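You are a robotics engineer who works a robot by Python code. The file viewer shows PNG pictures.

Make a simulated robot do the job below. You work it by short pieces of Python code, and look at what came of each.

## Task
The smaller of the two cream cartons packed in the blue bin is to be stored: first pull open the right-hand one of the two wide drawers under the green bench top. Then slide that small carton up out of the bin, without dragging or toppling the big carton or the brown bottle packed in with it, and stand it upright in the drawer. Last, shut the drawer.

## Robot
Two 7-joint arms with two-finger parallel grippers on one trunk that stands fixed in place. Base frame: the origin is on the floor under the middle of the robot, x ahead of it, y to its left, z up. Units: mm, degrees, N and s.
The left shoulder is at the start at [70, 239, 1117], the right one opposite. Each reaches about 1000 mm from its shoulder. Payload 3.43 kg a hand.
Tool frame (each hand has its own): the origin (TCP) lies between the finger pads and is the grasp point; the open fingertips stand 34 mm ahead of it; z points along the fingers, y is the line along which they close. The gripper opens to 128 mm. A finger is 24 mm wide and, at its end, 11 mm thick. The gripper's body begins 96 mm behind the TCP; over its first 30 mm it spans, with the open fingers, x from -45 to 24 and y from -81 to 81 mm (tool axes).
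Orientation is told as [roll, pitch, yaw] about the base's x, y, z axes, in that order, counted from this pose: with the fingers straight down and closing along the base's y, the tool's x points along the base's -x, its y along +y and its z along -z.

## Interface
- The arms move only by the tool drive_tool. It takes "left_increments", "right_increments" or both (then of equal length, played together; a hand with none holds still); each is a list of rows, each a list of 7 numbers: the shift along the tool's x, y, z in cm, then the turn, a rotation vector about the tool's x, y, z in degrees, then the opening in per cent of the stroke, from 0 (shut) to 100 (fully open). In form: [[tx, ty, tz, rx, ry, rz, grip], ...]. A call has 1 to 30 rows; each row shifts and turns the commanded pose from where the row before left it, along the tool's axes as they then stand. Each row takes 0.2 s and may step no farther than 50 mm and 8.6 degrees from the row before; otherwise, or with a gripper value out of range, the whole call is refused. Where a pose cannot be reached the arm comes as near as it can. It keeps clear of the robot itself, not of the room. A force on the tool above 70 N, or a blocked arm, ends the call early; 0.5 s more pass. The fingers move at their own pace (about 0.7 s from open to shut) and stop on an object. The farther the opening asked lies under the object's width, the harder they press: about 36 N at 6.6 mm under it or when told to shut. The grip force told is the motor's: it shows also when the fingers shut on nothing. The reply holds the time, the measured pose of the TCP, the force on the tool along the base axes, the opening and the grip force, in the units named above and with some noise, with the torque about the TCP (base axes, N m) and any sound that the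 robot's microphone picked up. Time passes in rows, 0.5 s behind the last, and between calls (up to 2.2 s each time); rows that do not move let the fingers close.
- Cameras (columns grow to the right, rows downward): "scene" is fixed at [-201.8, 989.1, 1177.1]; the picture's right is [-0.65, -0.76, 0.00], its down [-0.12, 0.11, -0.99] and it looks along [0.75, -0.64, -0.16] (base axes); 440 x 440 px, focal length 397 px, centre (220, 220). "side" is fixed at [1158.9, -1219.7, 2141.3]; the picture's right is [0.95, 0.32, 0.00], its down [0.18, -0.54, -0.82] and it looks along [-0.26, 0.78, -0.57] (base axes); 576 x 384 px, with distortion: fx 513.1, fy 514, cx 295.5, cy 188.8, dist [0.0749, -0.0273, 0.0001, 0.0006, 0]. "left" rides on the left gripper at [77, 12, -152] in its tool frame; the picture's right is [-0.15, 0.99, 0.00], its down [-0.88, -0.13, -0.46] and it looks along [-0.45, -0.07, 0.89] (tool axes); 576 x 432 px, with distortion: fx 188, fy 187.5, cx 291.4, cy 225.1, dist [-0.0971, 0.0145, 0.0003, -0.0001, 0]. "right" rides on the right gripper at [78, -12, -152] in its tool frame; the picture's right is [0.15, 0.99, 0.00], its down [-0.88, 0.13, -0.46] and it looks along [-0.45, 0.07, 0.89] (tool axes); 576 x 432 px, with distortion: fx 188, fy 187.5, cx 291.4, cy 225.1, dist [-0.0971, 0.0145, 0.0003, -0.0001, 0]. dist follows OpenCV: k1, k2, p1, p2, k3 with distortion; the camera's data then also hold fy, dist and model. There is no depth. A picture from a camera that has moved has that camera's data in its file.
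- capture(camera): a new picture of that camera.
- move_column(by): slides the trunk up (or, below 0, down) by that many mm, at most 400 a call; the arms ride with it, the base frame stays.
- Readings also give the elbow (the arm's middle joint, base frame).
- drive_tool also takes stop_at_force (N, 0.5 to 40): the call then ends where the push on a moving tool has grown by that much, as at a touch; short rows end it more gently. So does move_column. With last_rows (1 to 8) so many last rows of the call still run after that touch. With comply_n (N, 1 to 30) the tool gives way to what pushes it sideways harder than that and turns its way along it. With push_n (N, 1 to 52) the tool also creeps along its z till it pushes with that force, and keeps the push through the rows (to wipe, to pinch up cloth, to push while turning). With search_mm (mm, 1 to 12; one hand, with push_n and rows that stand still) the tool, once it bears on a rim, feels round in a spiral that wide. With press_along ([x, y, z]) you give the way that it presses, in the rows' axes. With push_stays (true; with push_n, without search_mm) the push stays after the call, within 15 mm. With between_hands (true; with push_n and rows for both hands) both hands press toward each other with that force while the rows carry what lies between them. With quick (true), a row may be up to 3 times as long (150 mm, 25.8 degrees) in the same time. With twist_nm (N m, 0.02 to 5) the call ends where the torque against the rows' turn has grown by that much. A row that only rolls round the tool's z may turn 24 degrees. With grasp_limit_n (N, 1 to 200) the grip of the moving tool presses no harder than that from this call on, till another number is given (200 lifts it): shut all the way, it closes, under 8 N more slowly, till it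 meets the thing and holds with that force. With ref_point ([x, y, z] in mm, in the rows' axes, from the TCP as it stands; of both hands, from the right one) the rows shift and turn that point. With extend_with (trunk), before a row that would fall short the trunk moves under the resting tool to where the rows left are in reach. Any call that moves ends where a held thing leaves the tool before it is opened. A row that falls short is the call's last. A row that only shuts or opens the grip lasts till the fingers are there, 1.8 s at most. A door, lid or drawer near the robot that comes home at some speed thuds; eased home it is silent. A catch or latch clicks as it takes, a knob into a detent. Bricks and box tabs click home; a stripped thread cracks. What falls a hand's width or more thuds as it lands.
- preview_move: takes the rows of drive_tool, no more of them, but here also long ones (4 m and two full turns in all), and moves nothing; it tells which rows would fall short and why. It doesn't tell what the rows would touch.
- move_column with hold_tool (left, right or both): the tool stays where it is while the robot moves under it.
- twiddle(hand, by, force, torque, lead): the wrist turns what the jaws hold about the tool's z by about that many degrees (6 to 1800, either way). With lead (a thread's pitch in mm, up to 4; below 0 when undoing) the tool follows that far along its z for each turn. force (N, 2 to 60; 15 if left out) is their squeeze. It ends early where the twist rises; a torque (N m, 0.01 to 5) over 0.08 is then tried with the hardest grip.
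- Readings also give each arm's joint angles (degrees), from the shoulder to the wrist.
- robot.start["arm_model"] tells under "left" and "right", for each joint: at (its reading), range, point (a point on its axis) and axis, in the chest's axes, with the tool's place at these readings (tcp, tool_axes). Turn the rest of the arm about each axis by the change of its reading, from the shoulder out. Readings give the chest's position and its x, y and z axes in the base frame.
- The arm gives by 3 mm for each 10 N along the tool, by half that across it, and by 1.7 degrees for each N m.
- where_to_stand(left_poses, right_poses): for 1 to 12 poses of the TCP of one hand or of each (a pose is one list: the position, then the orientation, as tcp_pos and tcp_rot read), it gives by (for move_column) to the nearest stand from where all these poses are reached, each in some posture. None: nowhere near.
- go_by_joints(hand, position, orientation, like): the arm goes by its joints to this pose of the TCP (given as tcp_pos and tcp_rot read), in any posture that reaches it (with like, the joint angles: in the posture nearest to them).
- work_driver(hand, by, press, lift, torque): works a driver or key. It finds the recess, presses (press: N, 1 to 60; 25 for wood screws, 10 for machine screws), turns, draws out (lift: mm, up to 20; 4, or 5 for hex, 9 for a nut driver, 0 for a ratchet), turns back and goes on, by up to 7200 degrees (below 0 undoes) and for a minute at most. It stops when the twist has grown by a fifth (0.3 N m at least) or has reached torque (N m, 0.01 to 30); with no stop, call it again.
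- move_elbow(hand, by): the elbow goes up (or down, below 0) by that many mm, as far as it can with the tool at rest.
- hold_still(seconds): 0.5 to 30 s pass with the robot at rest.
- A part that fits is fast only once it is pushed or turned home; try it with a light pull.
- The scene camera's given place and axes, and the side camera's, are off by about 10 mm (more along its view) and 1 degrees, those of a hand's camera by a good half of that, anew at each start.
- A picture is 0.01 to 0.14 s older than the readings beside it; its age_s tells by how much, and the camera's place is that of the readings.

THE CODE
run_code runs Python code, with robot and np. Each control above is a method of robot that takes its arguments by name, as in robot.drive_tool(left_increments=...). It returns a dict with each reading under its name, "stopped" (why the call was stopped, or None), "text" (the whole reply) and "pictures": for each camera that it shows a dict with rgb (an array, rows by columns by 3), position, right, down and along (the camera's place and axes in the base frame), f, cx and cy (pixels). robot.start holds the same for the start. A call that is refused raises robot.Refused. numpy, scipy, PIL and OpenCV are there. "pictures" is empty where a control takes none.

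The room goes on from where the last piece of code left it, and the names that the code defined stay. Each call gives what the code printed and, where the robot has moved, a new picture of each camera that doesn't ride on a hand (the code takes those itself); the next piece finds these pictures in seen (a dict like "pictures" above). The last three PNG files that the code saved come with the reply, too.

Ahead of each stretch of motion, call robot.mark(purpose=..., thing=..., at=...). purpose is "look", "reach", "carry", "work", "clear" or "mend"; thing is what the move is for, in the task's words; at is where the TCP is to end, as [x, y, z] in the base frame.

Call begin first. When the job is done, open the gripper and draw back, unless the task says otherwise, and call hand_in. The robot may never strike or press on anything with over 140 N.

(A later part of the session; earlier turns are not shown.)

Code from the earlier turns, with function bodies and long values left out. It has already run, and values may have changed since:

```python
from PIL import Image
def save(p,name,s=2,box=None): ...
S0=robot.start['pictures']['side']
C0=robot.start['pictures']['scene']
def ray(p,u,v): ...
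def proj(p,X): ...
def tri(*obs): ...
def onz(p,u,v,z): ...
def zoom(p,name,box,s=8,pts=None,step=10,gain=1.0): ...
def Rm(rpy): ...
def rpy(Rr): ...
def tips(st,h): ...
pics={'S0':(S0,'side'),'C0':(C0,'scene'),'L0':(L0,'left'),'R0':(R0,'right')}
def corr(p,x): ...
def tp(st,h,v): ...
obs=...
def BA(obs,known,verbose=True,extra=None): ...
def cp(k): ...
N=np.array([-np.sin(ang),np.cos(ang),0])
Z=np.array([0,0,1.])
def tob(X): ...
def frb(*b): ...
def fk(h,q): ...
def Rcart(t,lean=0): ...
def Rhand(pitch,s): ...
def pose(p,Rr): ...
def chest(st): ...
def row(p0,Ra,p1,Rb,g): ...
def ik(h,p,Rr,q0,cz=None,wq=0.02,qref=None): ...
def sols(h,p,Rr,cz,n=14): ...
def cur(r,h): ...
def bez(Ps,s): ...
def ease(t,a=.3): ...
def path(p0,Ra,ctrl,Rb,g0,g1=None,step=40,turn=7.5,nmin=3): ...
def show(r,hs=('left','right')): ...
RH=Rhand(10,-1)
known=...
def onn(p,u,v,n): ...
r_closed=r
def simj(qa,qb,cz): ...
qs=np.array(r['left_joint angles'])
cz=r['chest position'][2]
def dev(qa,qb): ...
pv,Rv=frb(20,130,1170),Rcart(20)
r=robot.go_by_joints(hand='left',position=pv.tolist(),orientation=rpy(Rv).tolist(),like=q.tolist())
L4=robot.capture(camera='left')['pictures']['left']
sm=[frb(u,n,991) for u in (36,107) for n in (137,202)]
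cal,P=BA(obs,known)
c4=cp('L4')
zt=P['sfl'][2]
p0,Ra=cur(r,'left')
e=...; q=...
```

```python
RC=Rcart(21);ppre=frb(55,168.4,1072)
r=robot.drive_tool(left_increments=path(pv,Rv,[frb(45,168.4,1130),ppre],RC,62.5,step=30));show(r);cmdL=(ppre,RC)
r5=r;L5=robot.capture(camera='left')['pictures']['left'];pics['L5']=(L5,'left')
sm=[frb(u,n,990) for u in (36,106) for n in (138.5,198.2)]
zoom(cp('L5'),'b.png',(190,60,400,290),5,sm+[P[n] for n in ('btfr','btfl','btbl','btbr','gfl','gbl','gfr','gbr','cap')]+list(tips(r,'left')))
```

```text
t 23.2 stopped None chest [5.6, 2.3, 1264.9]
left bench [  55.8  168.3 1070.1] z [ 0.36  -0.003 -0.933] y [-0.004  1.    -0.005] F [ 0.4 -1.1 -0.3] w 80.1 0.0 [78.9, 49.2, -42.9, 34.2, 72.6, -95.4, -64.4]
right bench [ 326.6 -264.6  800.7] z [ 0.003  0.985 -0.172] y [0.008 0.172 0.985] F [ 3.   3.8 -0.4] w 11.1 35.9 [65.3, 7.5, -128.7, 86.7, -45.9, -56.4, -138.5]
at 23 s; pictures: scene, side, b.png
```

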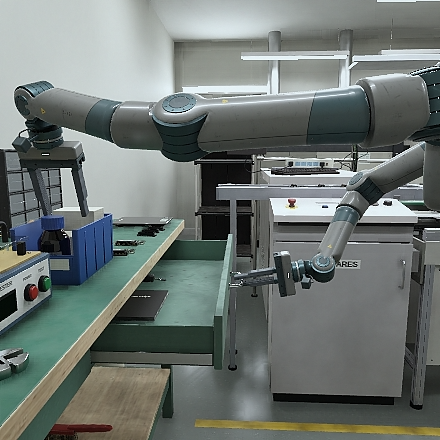

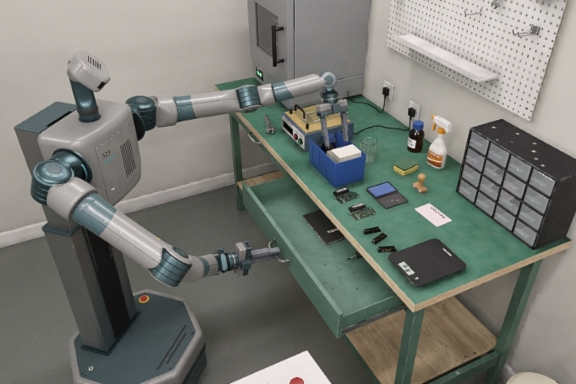

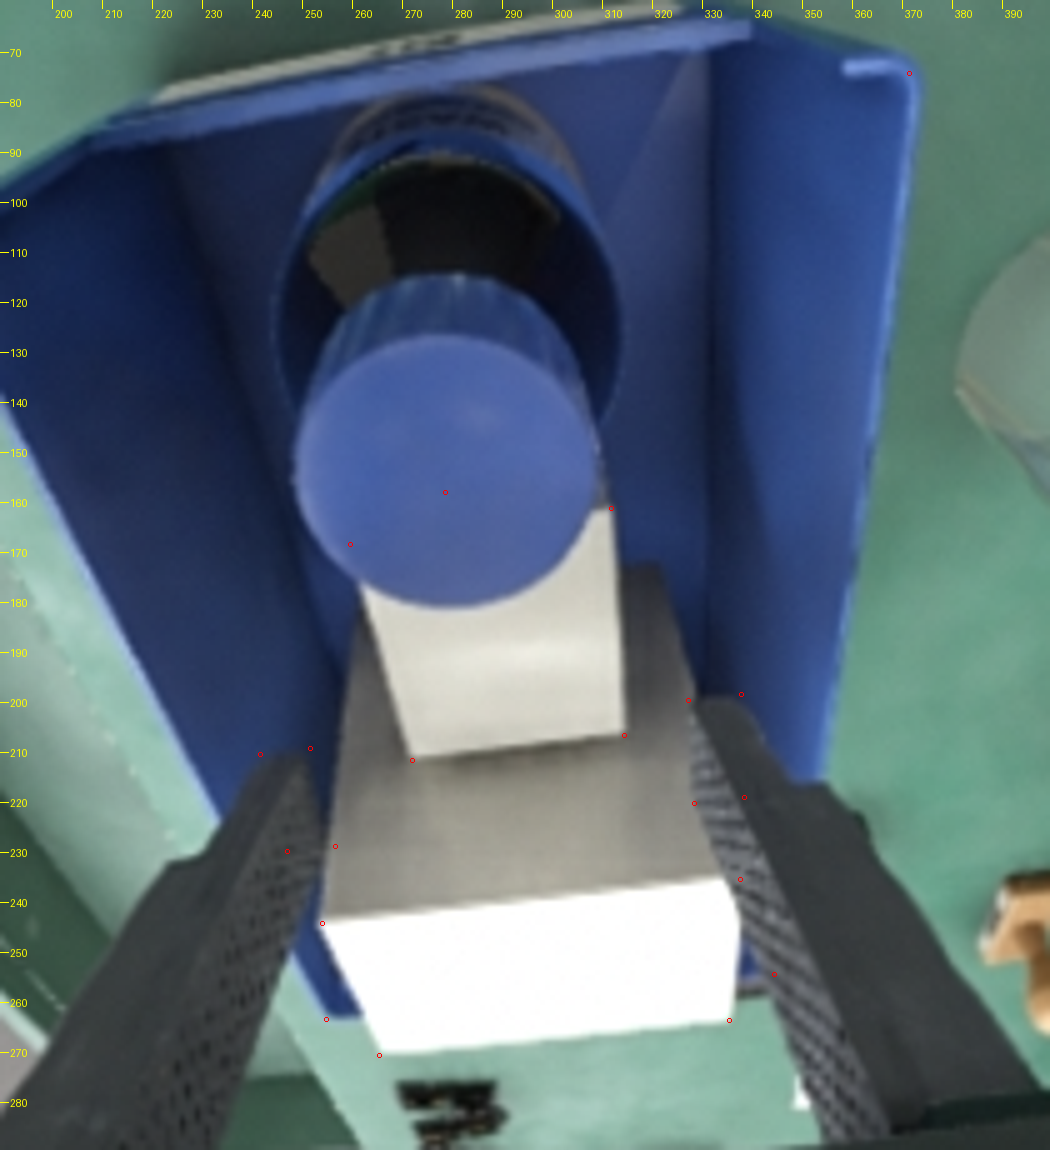

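```python
pgr=frb(66,168.4,984)
r=robot.drive_tool(left_increments=path(*cmdL,[pgr],RC,62.5,step=20),stop_at_force=6);show(r,['left'])
if r['stopped'] is None:
    cmdL=(pgr,RC)
    r=robot.drive_tool(left_increments=[[0,0,0,0,0,0,0]],grasp_limit_n=18);show(r)
r6=r;L6=robot.capture(camera='left')['pictures']['left'];pics['L6']=(L6,'left')
zoom(cp('L6'),'b.png',(130,30,450,330),3.5,sm+[P[n] for n in ('btfr','btfl','btbl','btbr','gfl','gbl','gfr','gbr','cap')],step=20)
```

```text
t 27.3 stopped None chest [5.6, 2.1, 1264.9]
left bench [ 65.8 169.4 982.5] z [ 0.36  -0.003 -0.933] y [-0.004  1.    -0.005] F [-1.1  0.8 -0.3] w 80.1 0.1 [71.4, 47.0, -40.9, 31.5, 72.9, -88.1, -67.3]
t 29.0 stopped None chest [5.5, 1.9, 1264.9]
left bench [ 65.8 169.1 982.5] z [ 0.358 -0.002 -0.934] y [-0.003  1.    -0.003] F [ 0.1 -0.4 -0.8] w 59.4 17.2 [71.3, 47.1, -40.8, 31.7, 72.9, -88.1, -67.3]
right bench [ 326.6 -264.9  800.7] z [ 0.003  0.985 -0.172] y [0.008 0.172 0.985] F [3.1 3.  0.3] w 11.1 35.7 [65.3, 7.5, -128.7, 86.8, -45.9, -56.4, -138.6]
at 29 s; pictures: scene, side, b.png
```

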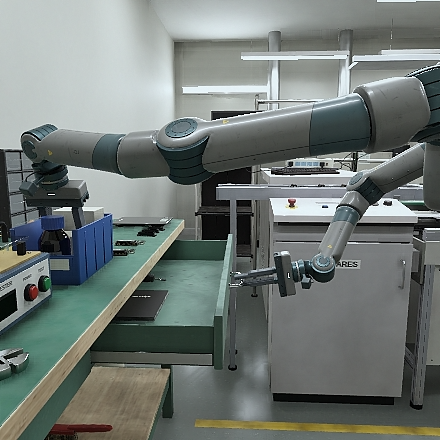

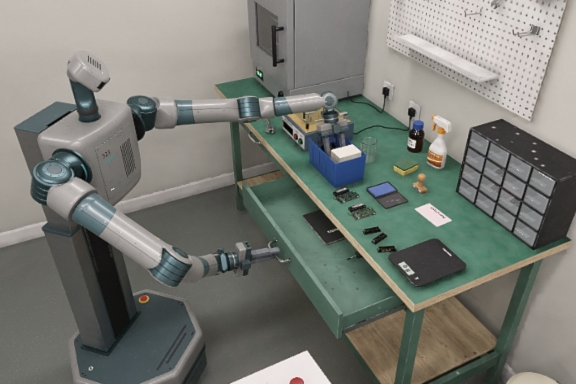

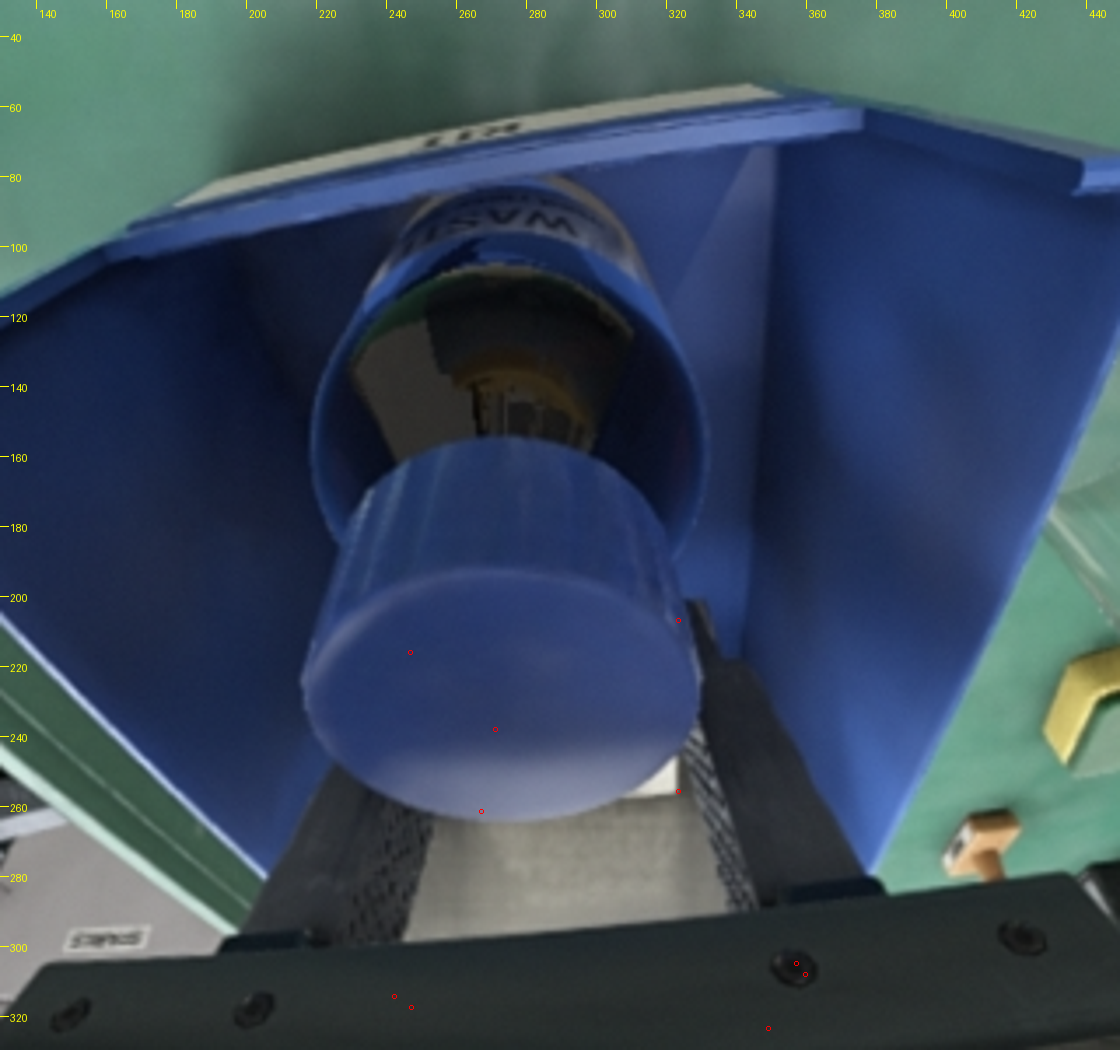

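```python
pl=pgr+158*Z
rows=path(*cmdL,[pl],RC,0,step=14)
print(len(rows),robot.preview_move(left_increments=rows)['text'])
robot.mark(purpose='carry',thing='small cream carton',at=pl.round().tolist())
r=robot.drive_tool(left_increments=rows,stop_at_force=10);show(r)
if r['stopped'] is None: cmdL=(pl,RC)
r7=r;L7=robot.capture(camera='left')['pictures']['left'];pics['L7']=(L7,'left')
keys=[P[n] for n in ('btfr','btfl','btbl','btbr','gfl','gbl','gfr','gbr','cap')]
pg6,Rg6=cur(r6,'left')
boxT=np.array([Rg6.T@(frb(u,n,z)-pg6) for u in (36,106) for n in (138.5,198.2) for z in (990,905)])
def held(r): p,Rr=cur(r,'left');return list(p+boxT@Rr.T)
zoom(cp('L7'),'b.png',(170,50,420,300),4,held(r)+keys,step=20)
pics['C7']=(robot.capture(camera='scene')['pictures']['scene'],'scene');pics['S7']=(robot.capture(camera='side')['pictures']['side'],'side')
zoom(cp('C7'),'a.png',(0,130,150,300),6,held(r)+keys)
zoom(cp('S7'),'c.png',(290,80,390,200),8,held(r)+keys)
```

```text
17 every row is in reach
t 36.9 stopped None chest [5.6, 2.9, 1266.0]
left bench [  64.9  168.1 1142.7] z [ 0.358 -0.002 -0.934] y [-0.003  1.    -0.003] F [ 1.   0.1 -0.9] w 59.4 17.7 [88.4, 46.6, -45.5, 29.1, 70.1, -100.1, -64.7]
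right bench [ 326.5 -265.1  800.8] z [ 0.003  0.985 -0.172] y [0.008 0.172 0.985] F [3.  3.5 0.3] w 11.1 36.3 [65.2, 7.5, -128.7, 86.7, -45.9, -56.4, -138.5]
at 37 s; pictures: scene, side, b.png, a.png, c.png
```

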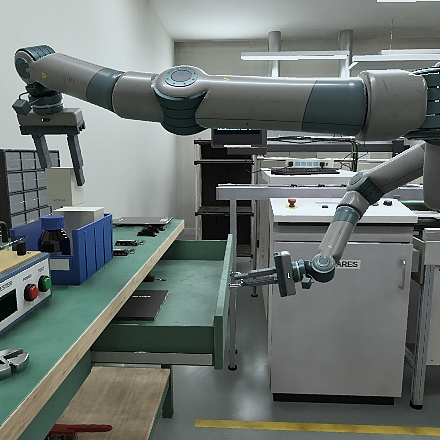

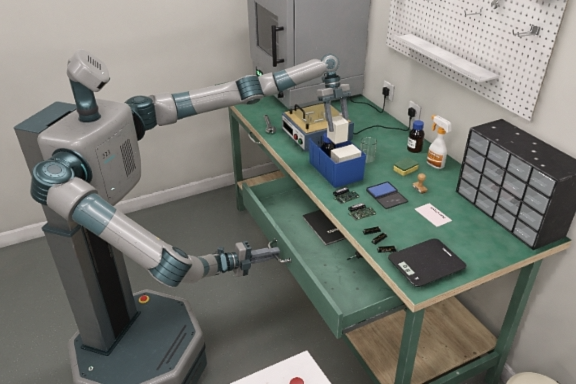

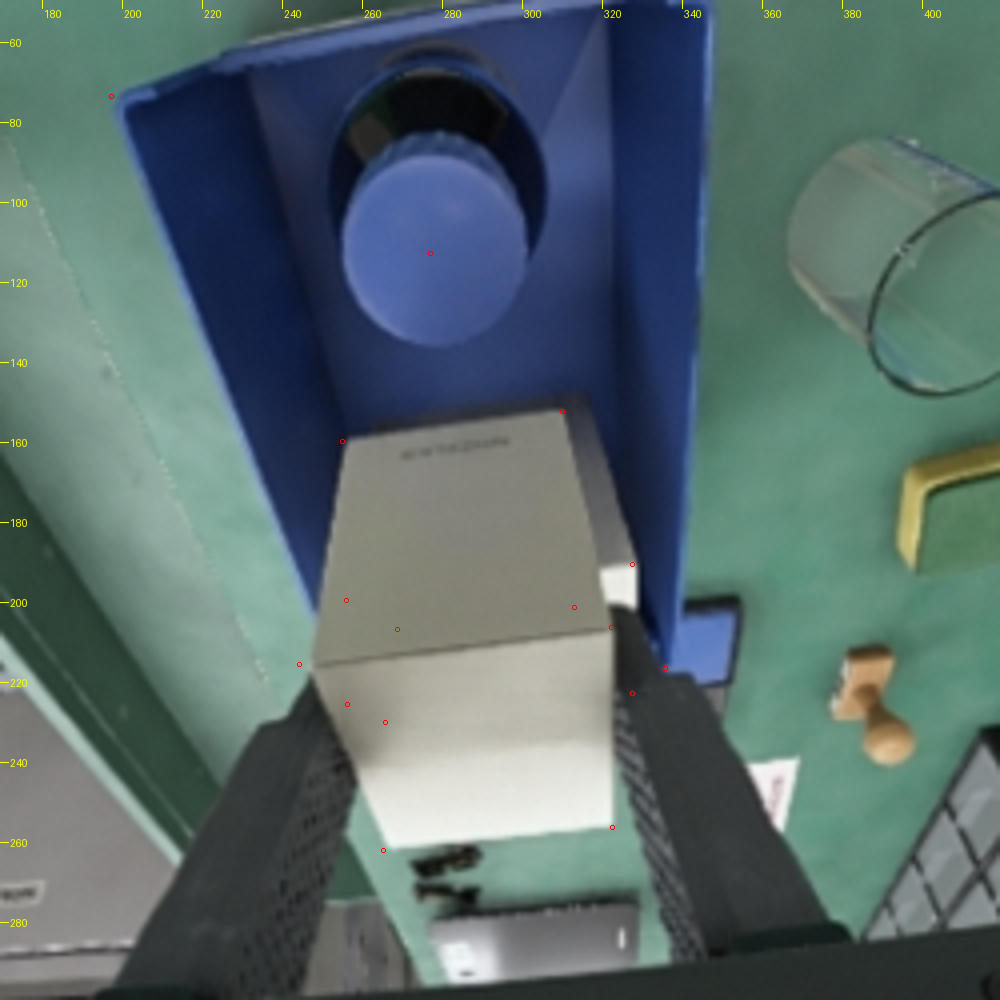

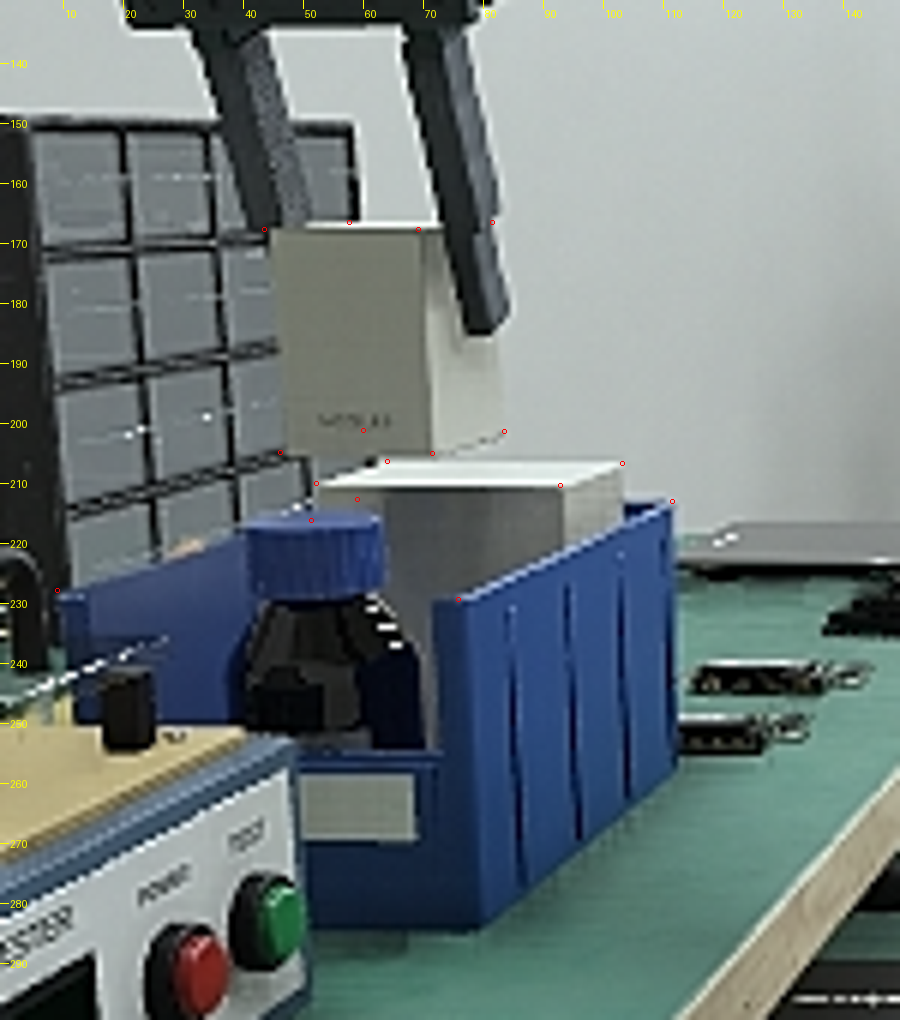

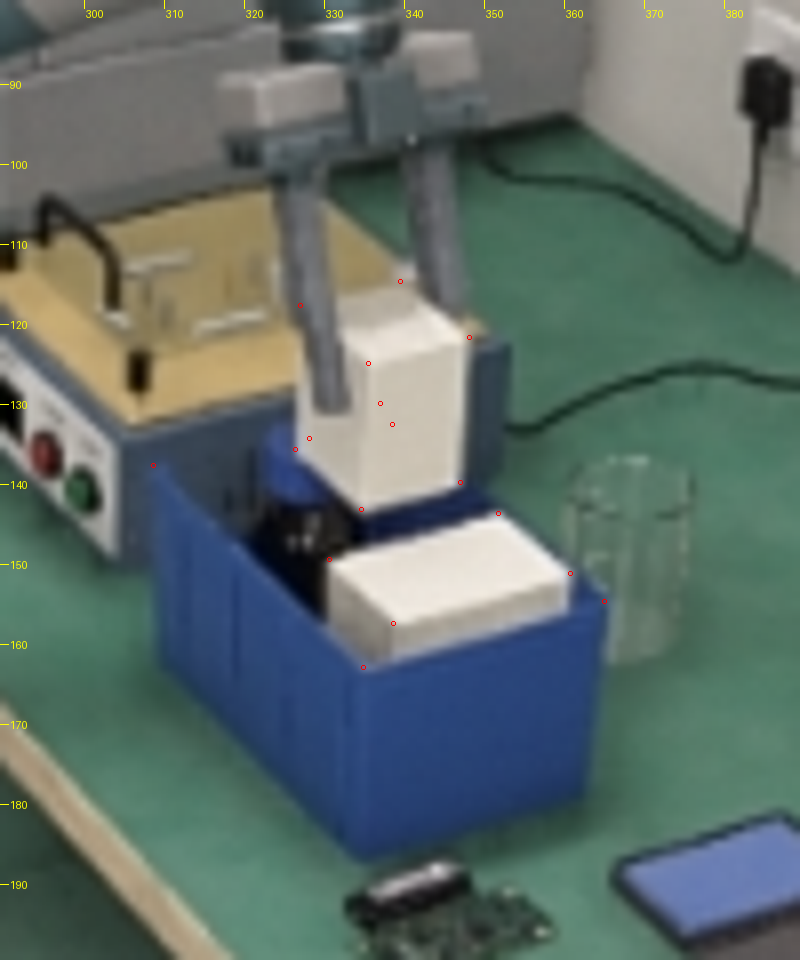

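```python
pab=frb(60,-103,842);ctrl=[frb(64,20,1150),frb(60,-103,1150),frb(60,-103,1050),pab]
print(np.array([tob(bez([pl]+ctrl,s)) for s in np.linspace(0,1,11)]))
rows=path(*cmdL,ctrl,RC,0,step=42)
pv_=robot.preview_move(left_increments=rows+[row(pab,RC,pab-25*Z,RC,0)])['text'];print(len(rows),pv_)
if 'every row' in pv_:
    robot.mark(purpose='carry',thing='small cream carton',at=frb(60,-103,824).round().tolist())
    r=robot.drive_tool(left_increments=rows);show(r);cmdL=(pab,RC)
    if r['stopped'] is None:
        r=robot.drive_tool(left_increments=[row(pab,RC,pab-4*Z,RC,0)]*3+[row(pab,RC,pab-1.5*Z,RC,0)]*10,stop_at_force=3);show(r);print(r['text'])
    L8=robot.capture(camera='left')['pictures']['left'];pics['L8']=(L8,'left')
    zoom(cp('L8'),'b.png',(120,30,470,300),3,held(r),step=20)
    pics['C8']=(robot.capture(camera='scene')['pictures']['scene'],'scene')
    zoom(cp('C8'),'a.png',(90,220,240,370),6,held(r))
```

```text
[[  66.   168.4 1142. ]
 [  65.1  110.9 1144.4]
 [  64.1   58.5 1143.7]
 [  63.1   12.8 1138. ]
 [  62.2  -25.3 1125.7]
 [  61.4  -55.3 1105.2]
 [  60.8  -77.2 1075.3]
 [  60.4  -91.5 1034.8]
 [  60.1  -99.4  982.9]
 [  60.  -102.5  918.8]
 [  60.  -103.   842. ]]
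19 every row is in reach
t 41.8 stopped None chest [6.1, 2.5, 1266.8]
left bench [  58.9 -104.6  841.4] z [ 0.358 -0.002 -0.934] y [-0.003  1.    -0.003] F [-0.1  0.4 -0.8] w 59.4 17.0 [29.3, 71.0, -46.5, 104.7, 76.5, -59.5, -18.9]
right bench [ 326.5 -265.3  800.8] z [ 0.003  0.985 -0.172] y [0.008 0.172 0.985] F [2.6 1.6 0.6] w 11.1 36.0 [65.2, 7.5, -128.7, 86.6, -46.0, -56.2, -138.4]
t 44.0 stopped stopped in row 8 (left hand): the force on the tool changed by as much as was asked; the commanded pose now lies on the row's line, as far along as the tool got chest [4.0, 3.2, 1265.5]
left bench [  62.  -102.7  826.4] z [ 0.358 -0.002 -0.934] y [-0.003  1.    -0.003] F [-0.6 -0.4 -1.5] w 59.4 17.4 [28.7, 69.7, -46.9, 103.2, 75.6, -58.6, -19.6]
right bench [ 326.1 -264.6  800.5] z [ 0.003  0.985 -0.172] y [0.009 0.172 0.985] F [0.4 0.5 1.4] w 11.1 36.1 [65.2, 7.5, -128.6, 86.5, -46.0, -56.1, -138.3]
t: 44.0
left_tcp_pos: [538.3, 448.1, 826.4]
left_tcp_rot: [-0.2, -21.0, -44.9]
left_ft_force: [-0.7, 0.1, -1.5]
left_wrist_torque: [0.03, -0.01, 0.0]
left_grip_width: 59.4
left_grip_force: 17.4
left_joint angles: [28.7, 69.7, -46.9, 103.2, 75.6, -58.6, -19.6]
left_elbow: [172.0, 632.3, 1127.8]
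right_tcp_pos: [609.8, 146.6, 800.5]
right_tcp_rot: [80.1, 0.5, -45.4]
right_ft_force: [0.6, 0.1, 1.4]
right_wrist_torque: [-0.08, -0.06, -0.23]
right_grip_width: 11.1
right_grip_force: 36.1
right_joint angles: [65.2, 7.5, -128.6, 86.5, -46.0, -56.1, -138.3]
right_elbow: [445.5, -270.9, 1067.9]
left joints allow a turn about the tool's z of: [150.0, -230.0]
trunk travel left (down, up): [-747.0, 193.0]
chest position: [4.0, 3.2, 1265.5]
chest axes: [[1.0, 0.0001, -0.0035], [-0.0001, 1.0, -0.002], [0.0035, 0.002, 1.0]]
stopped in row 8 (left hand): the force on the tool changed by as much as was asked; the commanded pose now lies on the row's line, as far along as the tool got
at 44 s; pictures: scene, side, b.png, a.png
```

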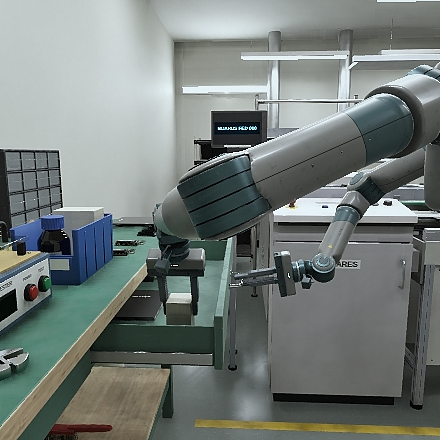

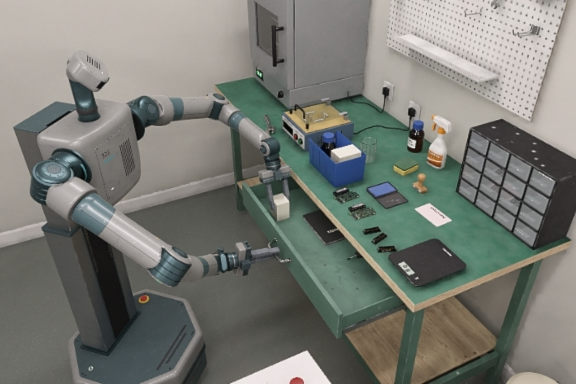

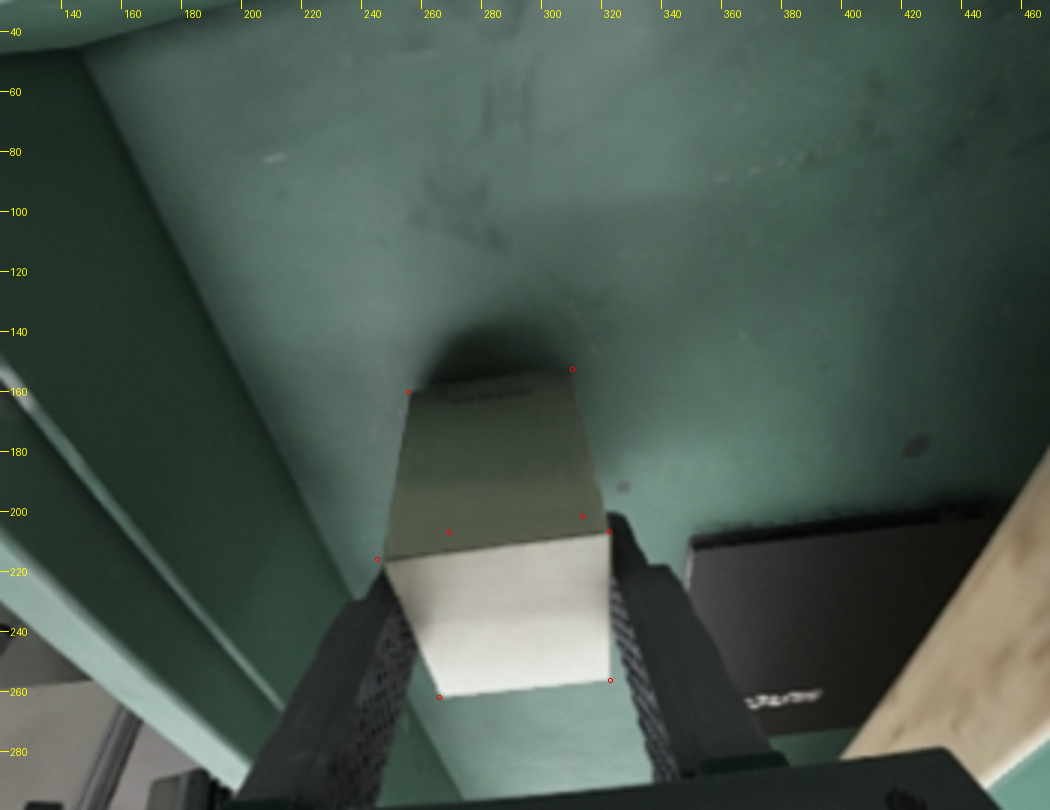

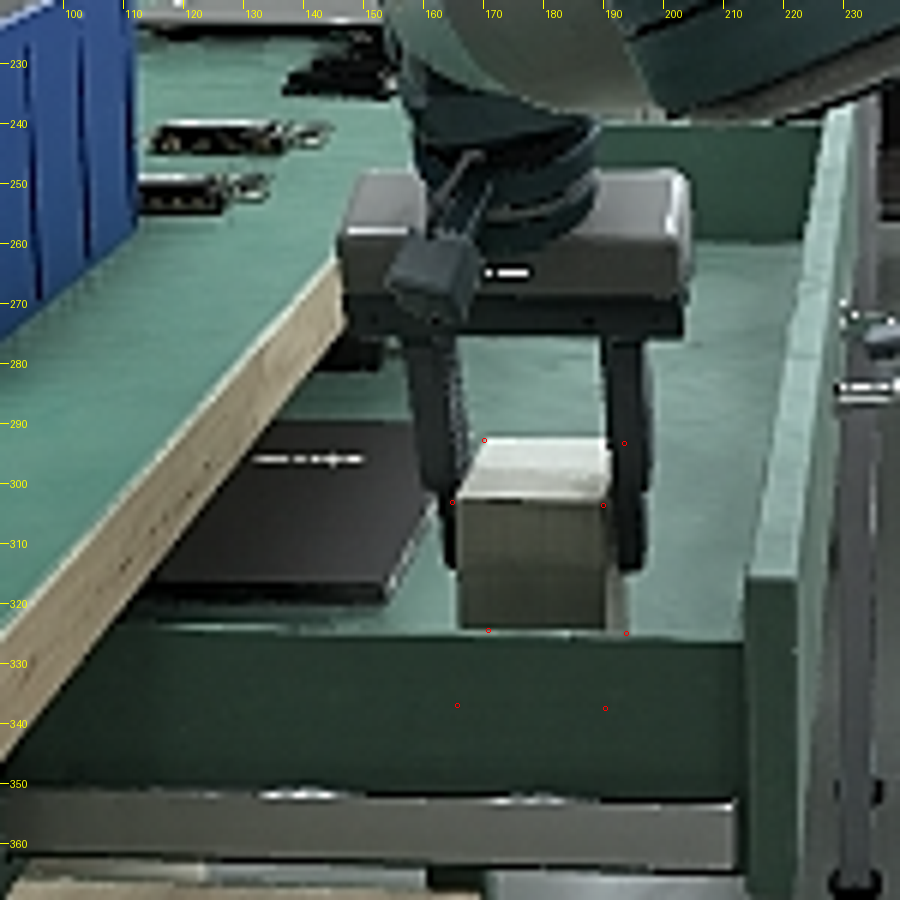

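```python
p0,Ra=cur(r,'left');pd=p0-1.5*Z;pu=frb(50,-110,1010)
rows=[row(p0,RC,pd,RC,0),[0,0,0,0,0,0,68]]+path(pd,RC,[pd+110*Z,pu],RC,68,step=36)
print(robot.preview_move(left_increments=rows)['text'])
robot.mark(purpose='clear',thing='small cream carton',at=pu.round().tolist())
r=robot.drive_tool(left_increments=rows);show(r)
bx=list(pd+boxT@Ra.T)
L9=robot.capture(camera='left')['pictures']['left'];pics['L9']=(L9,'left')
zoom(cp('L9'),'b.png',(150,30,450,280),3,bx,step=20)
pics['C9']=(robot.capture(camera='scene')['pictures']['scene'],'scene')
zoom(cp('C9'),'a.png',(90,220,240,370),6,bx)
print(tob(bx))
print(ik('left',pu,RC,r['left_joint angles'],1117))
```

```text
every row is in reach
t 46.7 stopped None chest [3.7, 3.2, 1265.6]
left bench [  48.5 -109.1 1009.7] z [ 0.358 -0.002 -0.934] y [-0.003  1.    -0.003] F [ 0.  -0.1 -0.1] w 87.5 0.1 [40.3, 78.6, -38.5, 114.0, 88.2, -75.2, -14.5]
right bench [ 326.1 -264.6  800.5] z [ 0.003  0.985 -0.172] y [0.009 0.172 0.985] F [-1.  -0.6  0.4] w 11.1 36.3 [65.2, 7.5, -128.6, 86.4, -46.0, -56.1, -138.2]
[[  32.2 -133.3  832.4]
 [  32.2 -133.3  747.4]
 [  32.2  -73.6  832.4]
 [  32.2  -73.6  747.4]
 [ 102.2 -133.3  832.4]
 [ 102.2 -133.3  747.4]
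 [ 102.2  -73.6  832.4]
 [ 102.2  -73.6  747.4]]
(array([ 59.52448282,  74.3844106 , -33.85177958, 111.04711707,
        96.34983672, -96.97468523, -10.6317748 ]), np.float64(0.005097978576078639), array([ 198.12299419,  647.29830673, 1073.42319696]))
at 47 s; pictures: scene, side, b.png, a.png
```

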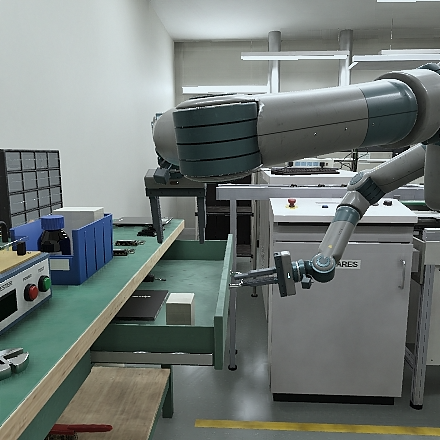

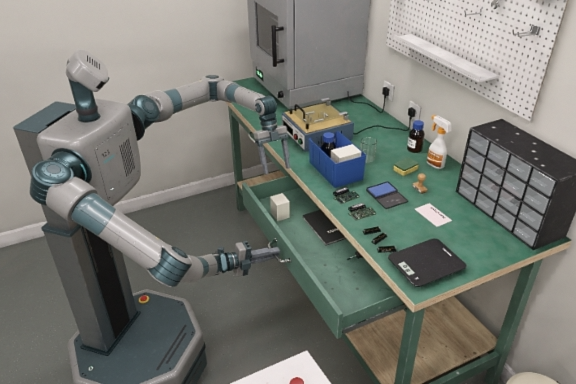

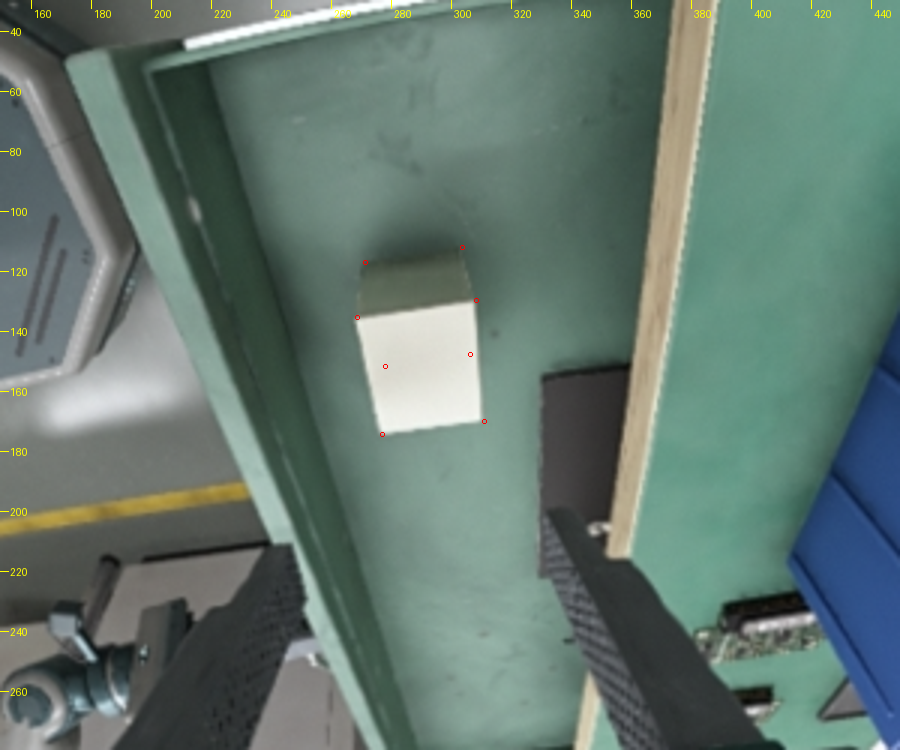

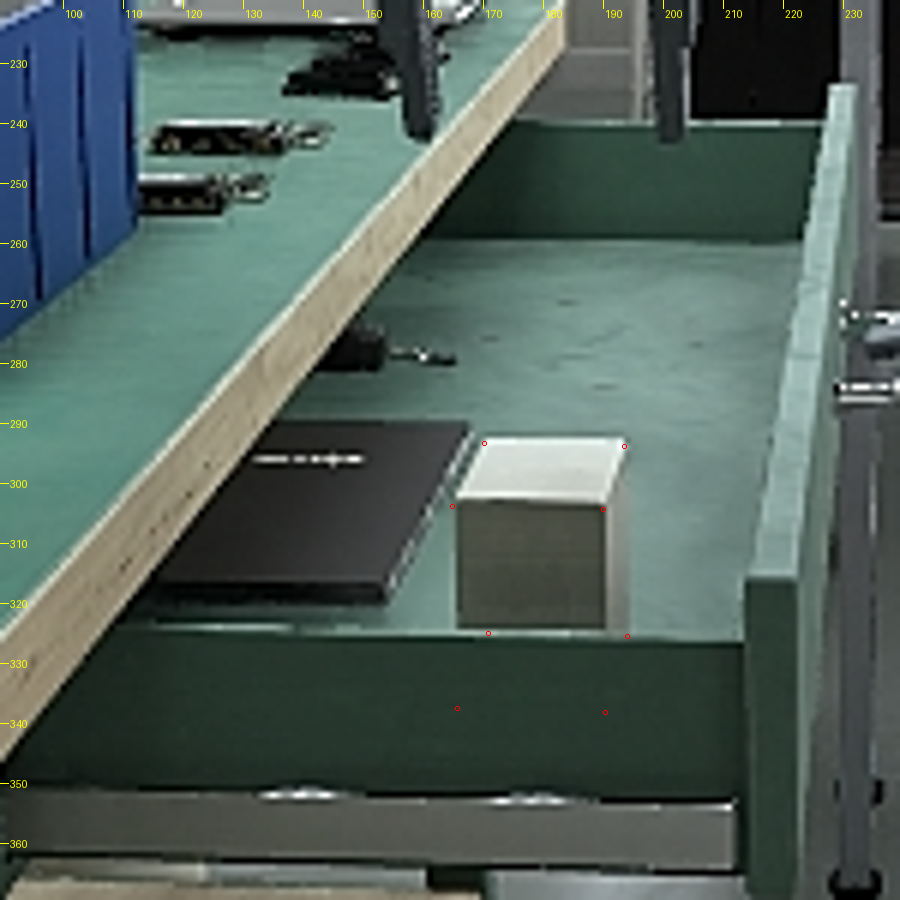

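```python
pc,_=cur(r_closed,'right')
p0,Ra=cur(r,'right')
t_=robot.preview_move(right_increments=path(p0,Ra,[pc+4*N],RH,0,step=20))['text'];print(t_)
robot.mark(purpose='work',thing='right-hand drawer',at=pc.round().tolist())
if 'every row' not in t_:
    r=robot.move_column(by=-150,hold_tool='both');show(r)
p0,Ra=cur(r,'right')
print(robot.preview_move(right_increments=path(p0,Ra,[pc+6*N],RH,0,step=20))['text'])
```

```text
right hand would fall short: row 14, 15, 16, 17, 18, 19 (row 14: the arm is stretched; short by 9.0 mm and 0.0 degrees; the last pose is in reach with the trunk moved by -150.0 mm; with extend_with the robot looks for a place from which the rows are in reach)
t 49.5 stopped None chest [3.5, 2.0, 1119.7]
left bench [  48.5 -108.8 1010.2] z [ 0.358 -0.004 -0.934] y [-0.002  1.    -0.005] F [ 0.3 -0.3 -0.2] w 87.5 0.0 [58.5, 74.7, -32.5, 111.7, 96.6, -97.2, -10.2]
right bench [ 326.1 -264.9  800.6] z [ 0.004  0.984 -0.181] y [0.01  0.18  0.984] F [-0.8 -0.7  0.5] w 11.1 36.4 [80.3, 11.4, -125.0, 107.2, -29.4, -59.8, -149.3]
every row is in reach
at 50 s; pictures: scene, side
```

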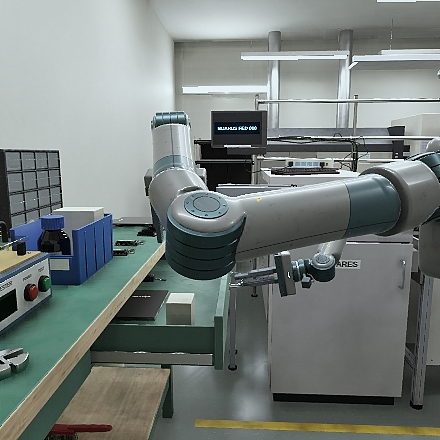

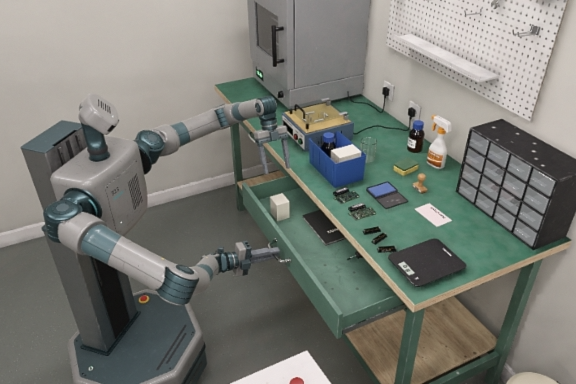

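```python
r=robot.drive_tool(right_increments=path(p0,Ra,[pc-10*N],Ra,0,step=18),comply_n=10);show(r,['right'])
if r['stopped'] is None:
    p1,R1_=cur(r,'right')
    r=robot.drive_tool(right_increments=[row(p1,R1_,p1+2.2*N,R1_,0)]*8,stop_at_force=12);show(r,['right']);print(r['text'])
R10=robot.capture(camera='right')['pictures']['right'];zoom(R10,'a.png',(150,50,450,300),4,gain=1.3,step=50)
```

```text
t 54.4 stopped None chest [6.0, 4.3, 1120.5]
right bench [325.2   0.9 800.3] z [-0.004  0.984 -0.177] y [0.01  0.177 0.984] F [ 0.4  6.2 -4.6] w 11.1 35.6 [72.6, -17.4, -114.7, 39.8, -40.4, -20.8, -130.7]
t 56.2 stopped stopped in row 7 (right hand): the force on the tool changed by as much as was asked; the commanded pose now lies on the row's line, as far along as the tool got chest [4.1, 3.2, 1118.2]
right bench [325.2   4.9 800.7] z [-0.004  0.984 -0.177] y [0.01  0.177 0.984] F [ 0.  -7.5 -0.3] w 11.1 36.2 [71.2, -19.2, -113.2, 35.0, -45.2, -18.3, -127.4]
heard: click
t: 56.2
left_tcp_pos: [524.6, 452.0, 1010.1]
left_tcp_rot: [-0.3, -21.0, -44.9]
left_ft_force: [0.6, 0.0, 1.1]
left_wrist_torque: [0.02, -0.01, 0.02]
left_grip_width: 87.5
left_grip_force: 0.1
left_joint angles: [58.5, 74.6, -32.6, 111.7, 96.5, -97.1, -10.1]
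left_elbow: [198.3, 647.4, 1075.3]
right_tcp_pos: [800.2, 337.3, 800.7]
right_tcp_rot: [79.8, 0.6, -45.0]
right_ft_force: [-5.3, -5.3, -0.3]
right_wrist_torque: [0.05, 0.01, 0.23]
right_grip_width: 11.1
right_grip_force: 36.2
right_joint angles: [71.2, -19.2, -113.2, 35.0, -45.2, -18.3, -127.4]
right_elbow: [438.8, -70.2, 980.5]
right joints allow a turn about the tool's z of: [160.0, -60.0]
trunk travel left (down, up): [-600.0, 340.0]
chest position: [4.1, 3.2, 1118.2]
chest axes: [[1.0, 0.0, -0.0031], [0.0, 1.0, -0.0022], [0.0031, 0.0022, 1.0]]
heard: click
stopped in row 7 (right hand): the force on the tool changed by as much as was asked; the commanded pose now lies on the row's line, as far along as the tool got
at 56 s; pictures: scene, side, a.png
```

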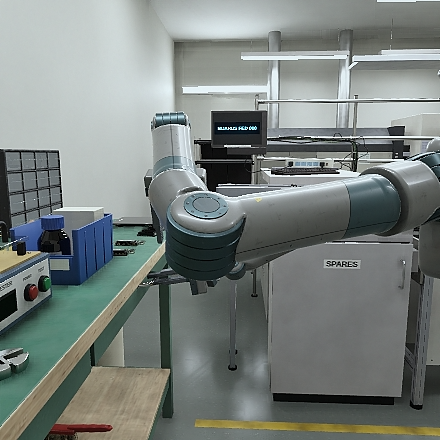

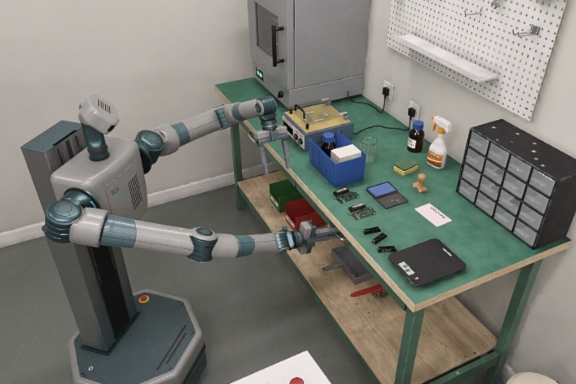

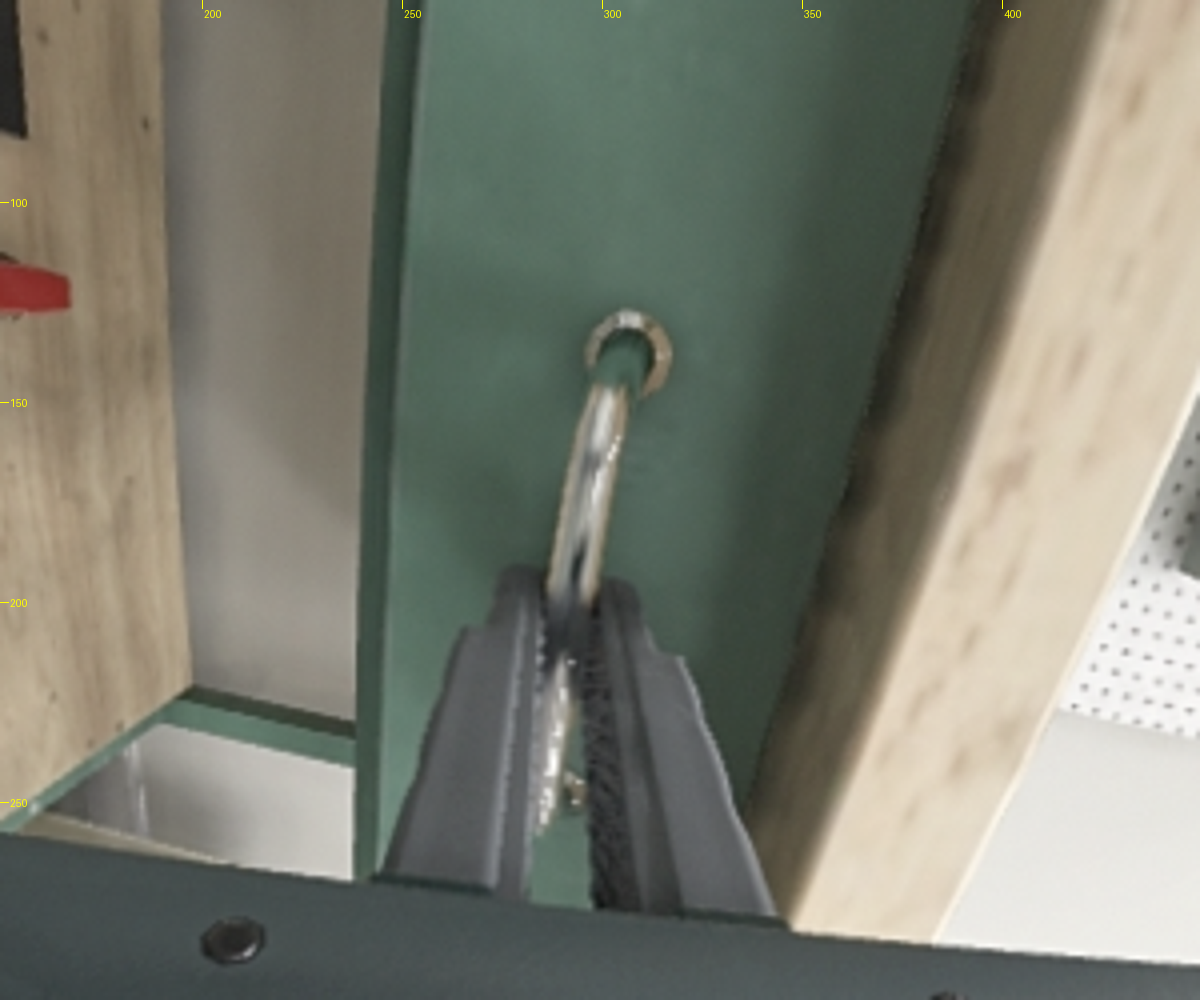

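```python
p0,Ra=cur(r,'right');pe=p0-150*Ra[:,2]
robot.mark(purpose='clear',thing='right-hand drawer',at=pe.round().tolist())
rows=[[0,0,0,0,0,0,40]]+path(p0,Ra,[pe],Ra,40,step=36)
for x in rows[-2:]: x[6]=70
r=robot.drive_tool(right_increments=rows);show(r)
Se=robot.capture(camera='side')['pictures']['side'];Ce=robot.capture(camera='scene')['pictures']['scene']
def pair(a,b,box,s,name):
    x0,y0,x1,y1=box;im=Image.fromarray(np.hstack([np.asarray(p['rgb'])[y0:y1,x0:x1] for p in (a,b)]).astype(np.uint8));im.resize((im.width*s,im.height*s),Image.BICUBIC).save(name)
pair(S0,Se,(275,95,475,330),3,'a.png');pair(C0,Ce,(0,190,180,400),4,'b.png')
```

```text
t 58.8 stopped None chest [4.0, 3.7, 1118.9]
left bench [  49.5 -109.6 1010. ] z [ 0.358 -0.004 -0.934] y [-0.002  1.    -0.005] F [ 0.5 -0.2 -0.3] w 87.5 0.1 [58.5, 74.7, -32.5, 111.8, 96.5, -97.1, -10.1]
right bench [ 325.1 -142.6  826.9] z [ 0.003  0.984 -0.179] y [0.009 0.179 0.984] F [0.  0.  0.8] w 89.6 0.1 [82.3, 1.0, -120.3, 86.5, -23.4, -46.3, -146.4]
at 59 s; pictures: scene, side, a.png, b.png
```

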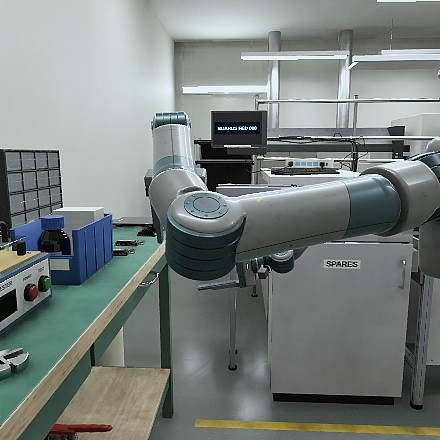

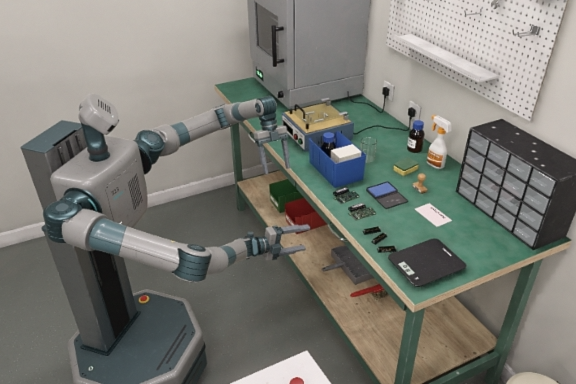

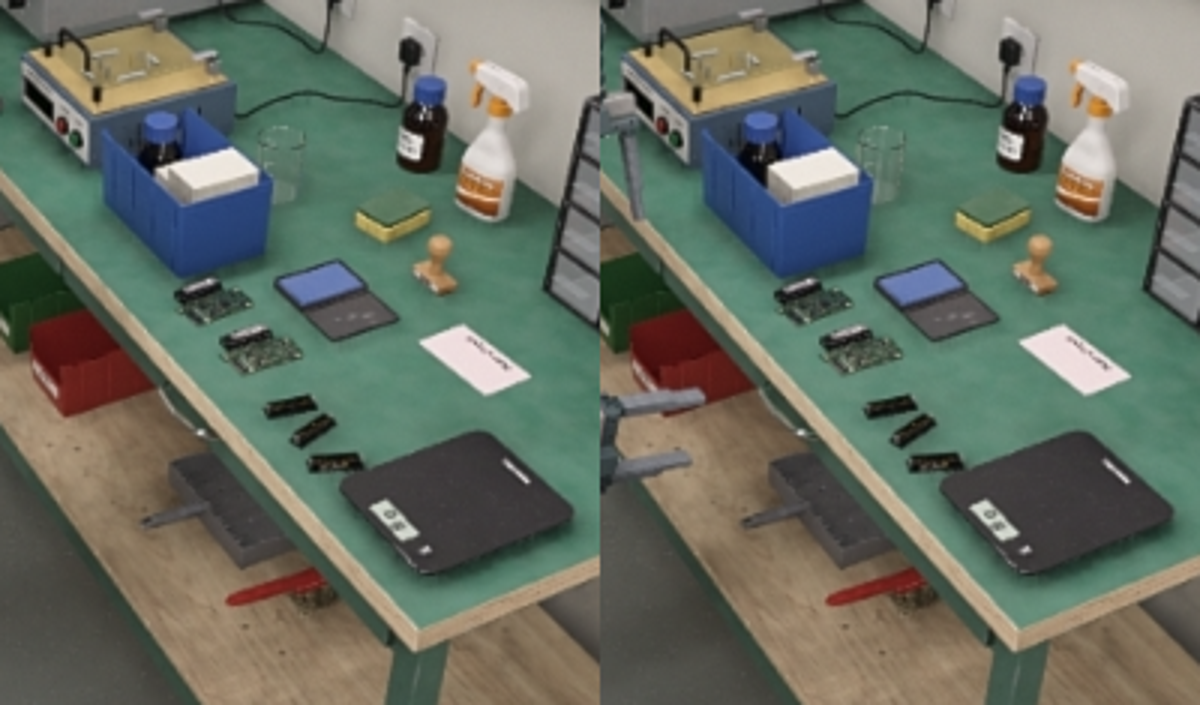

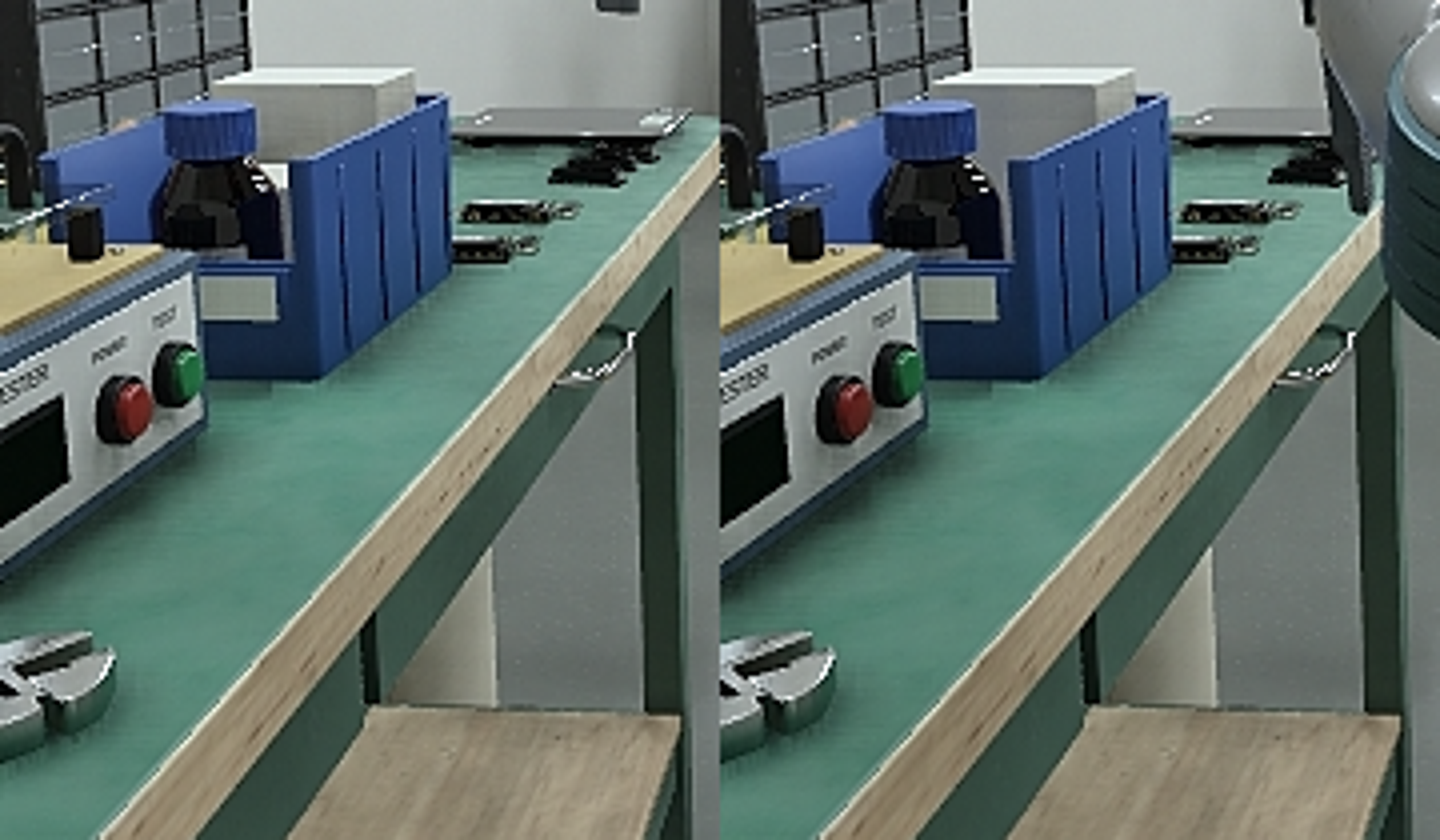

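Request:
hand_in()

```text
Handed in.
```

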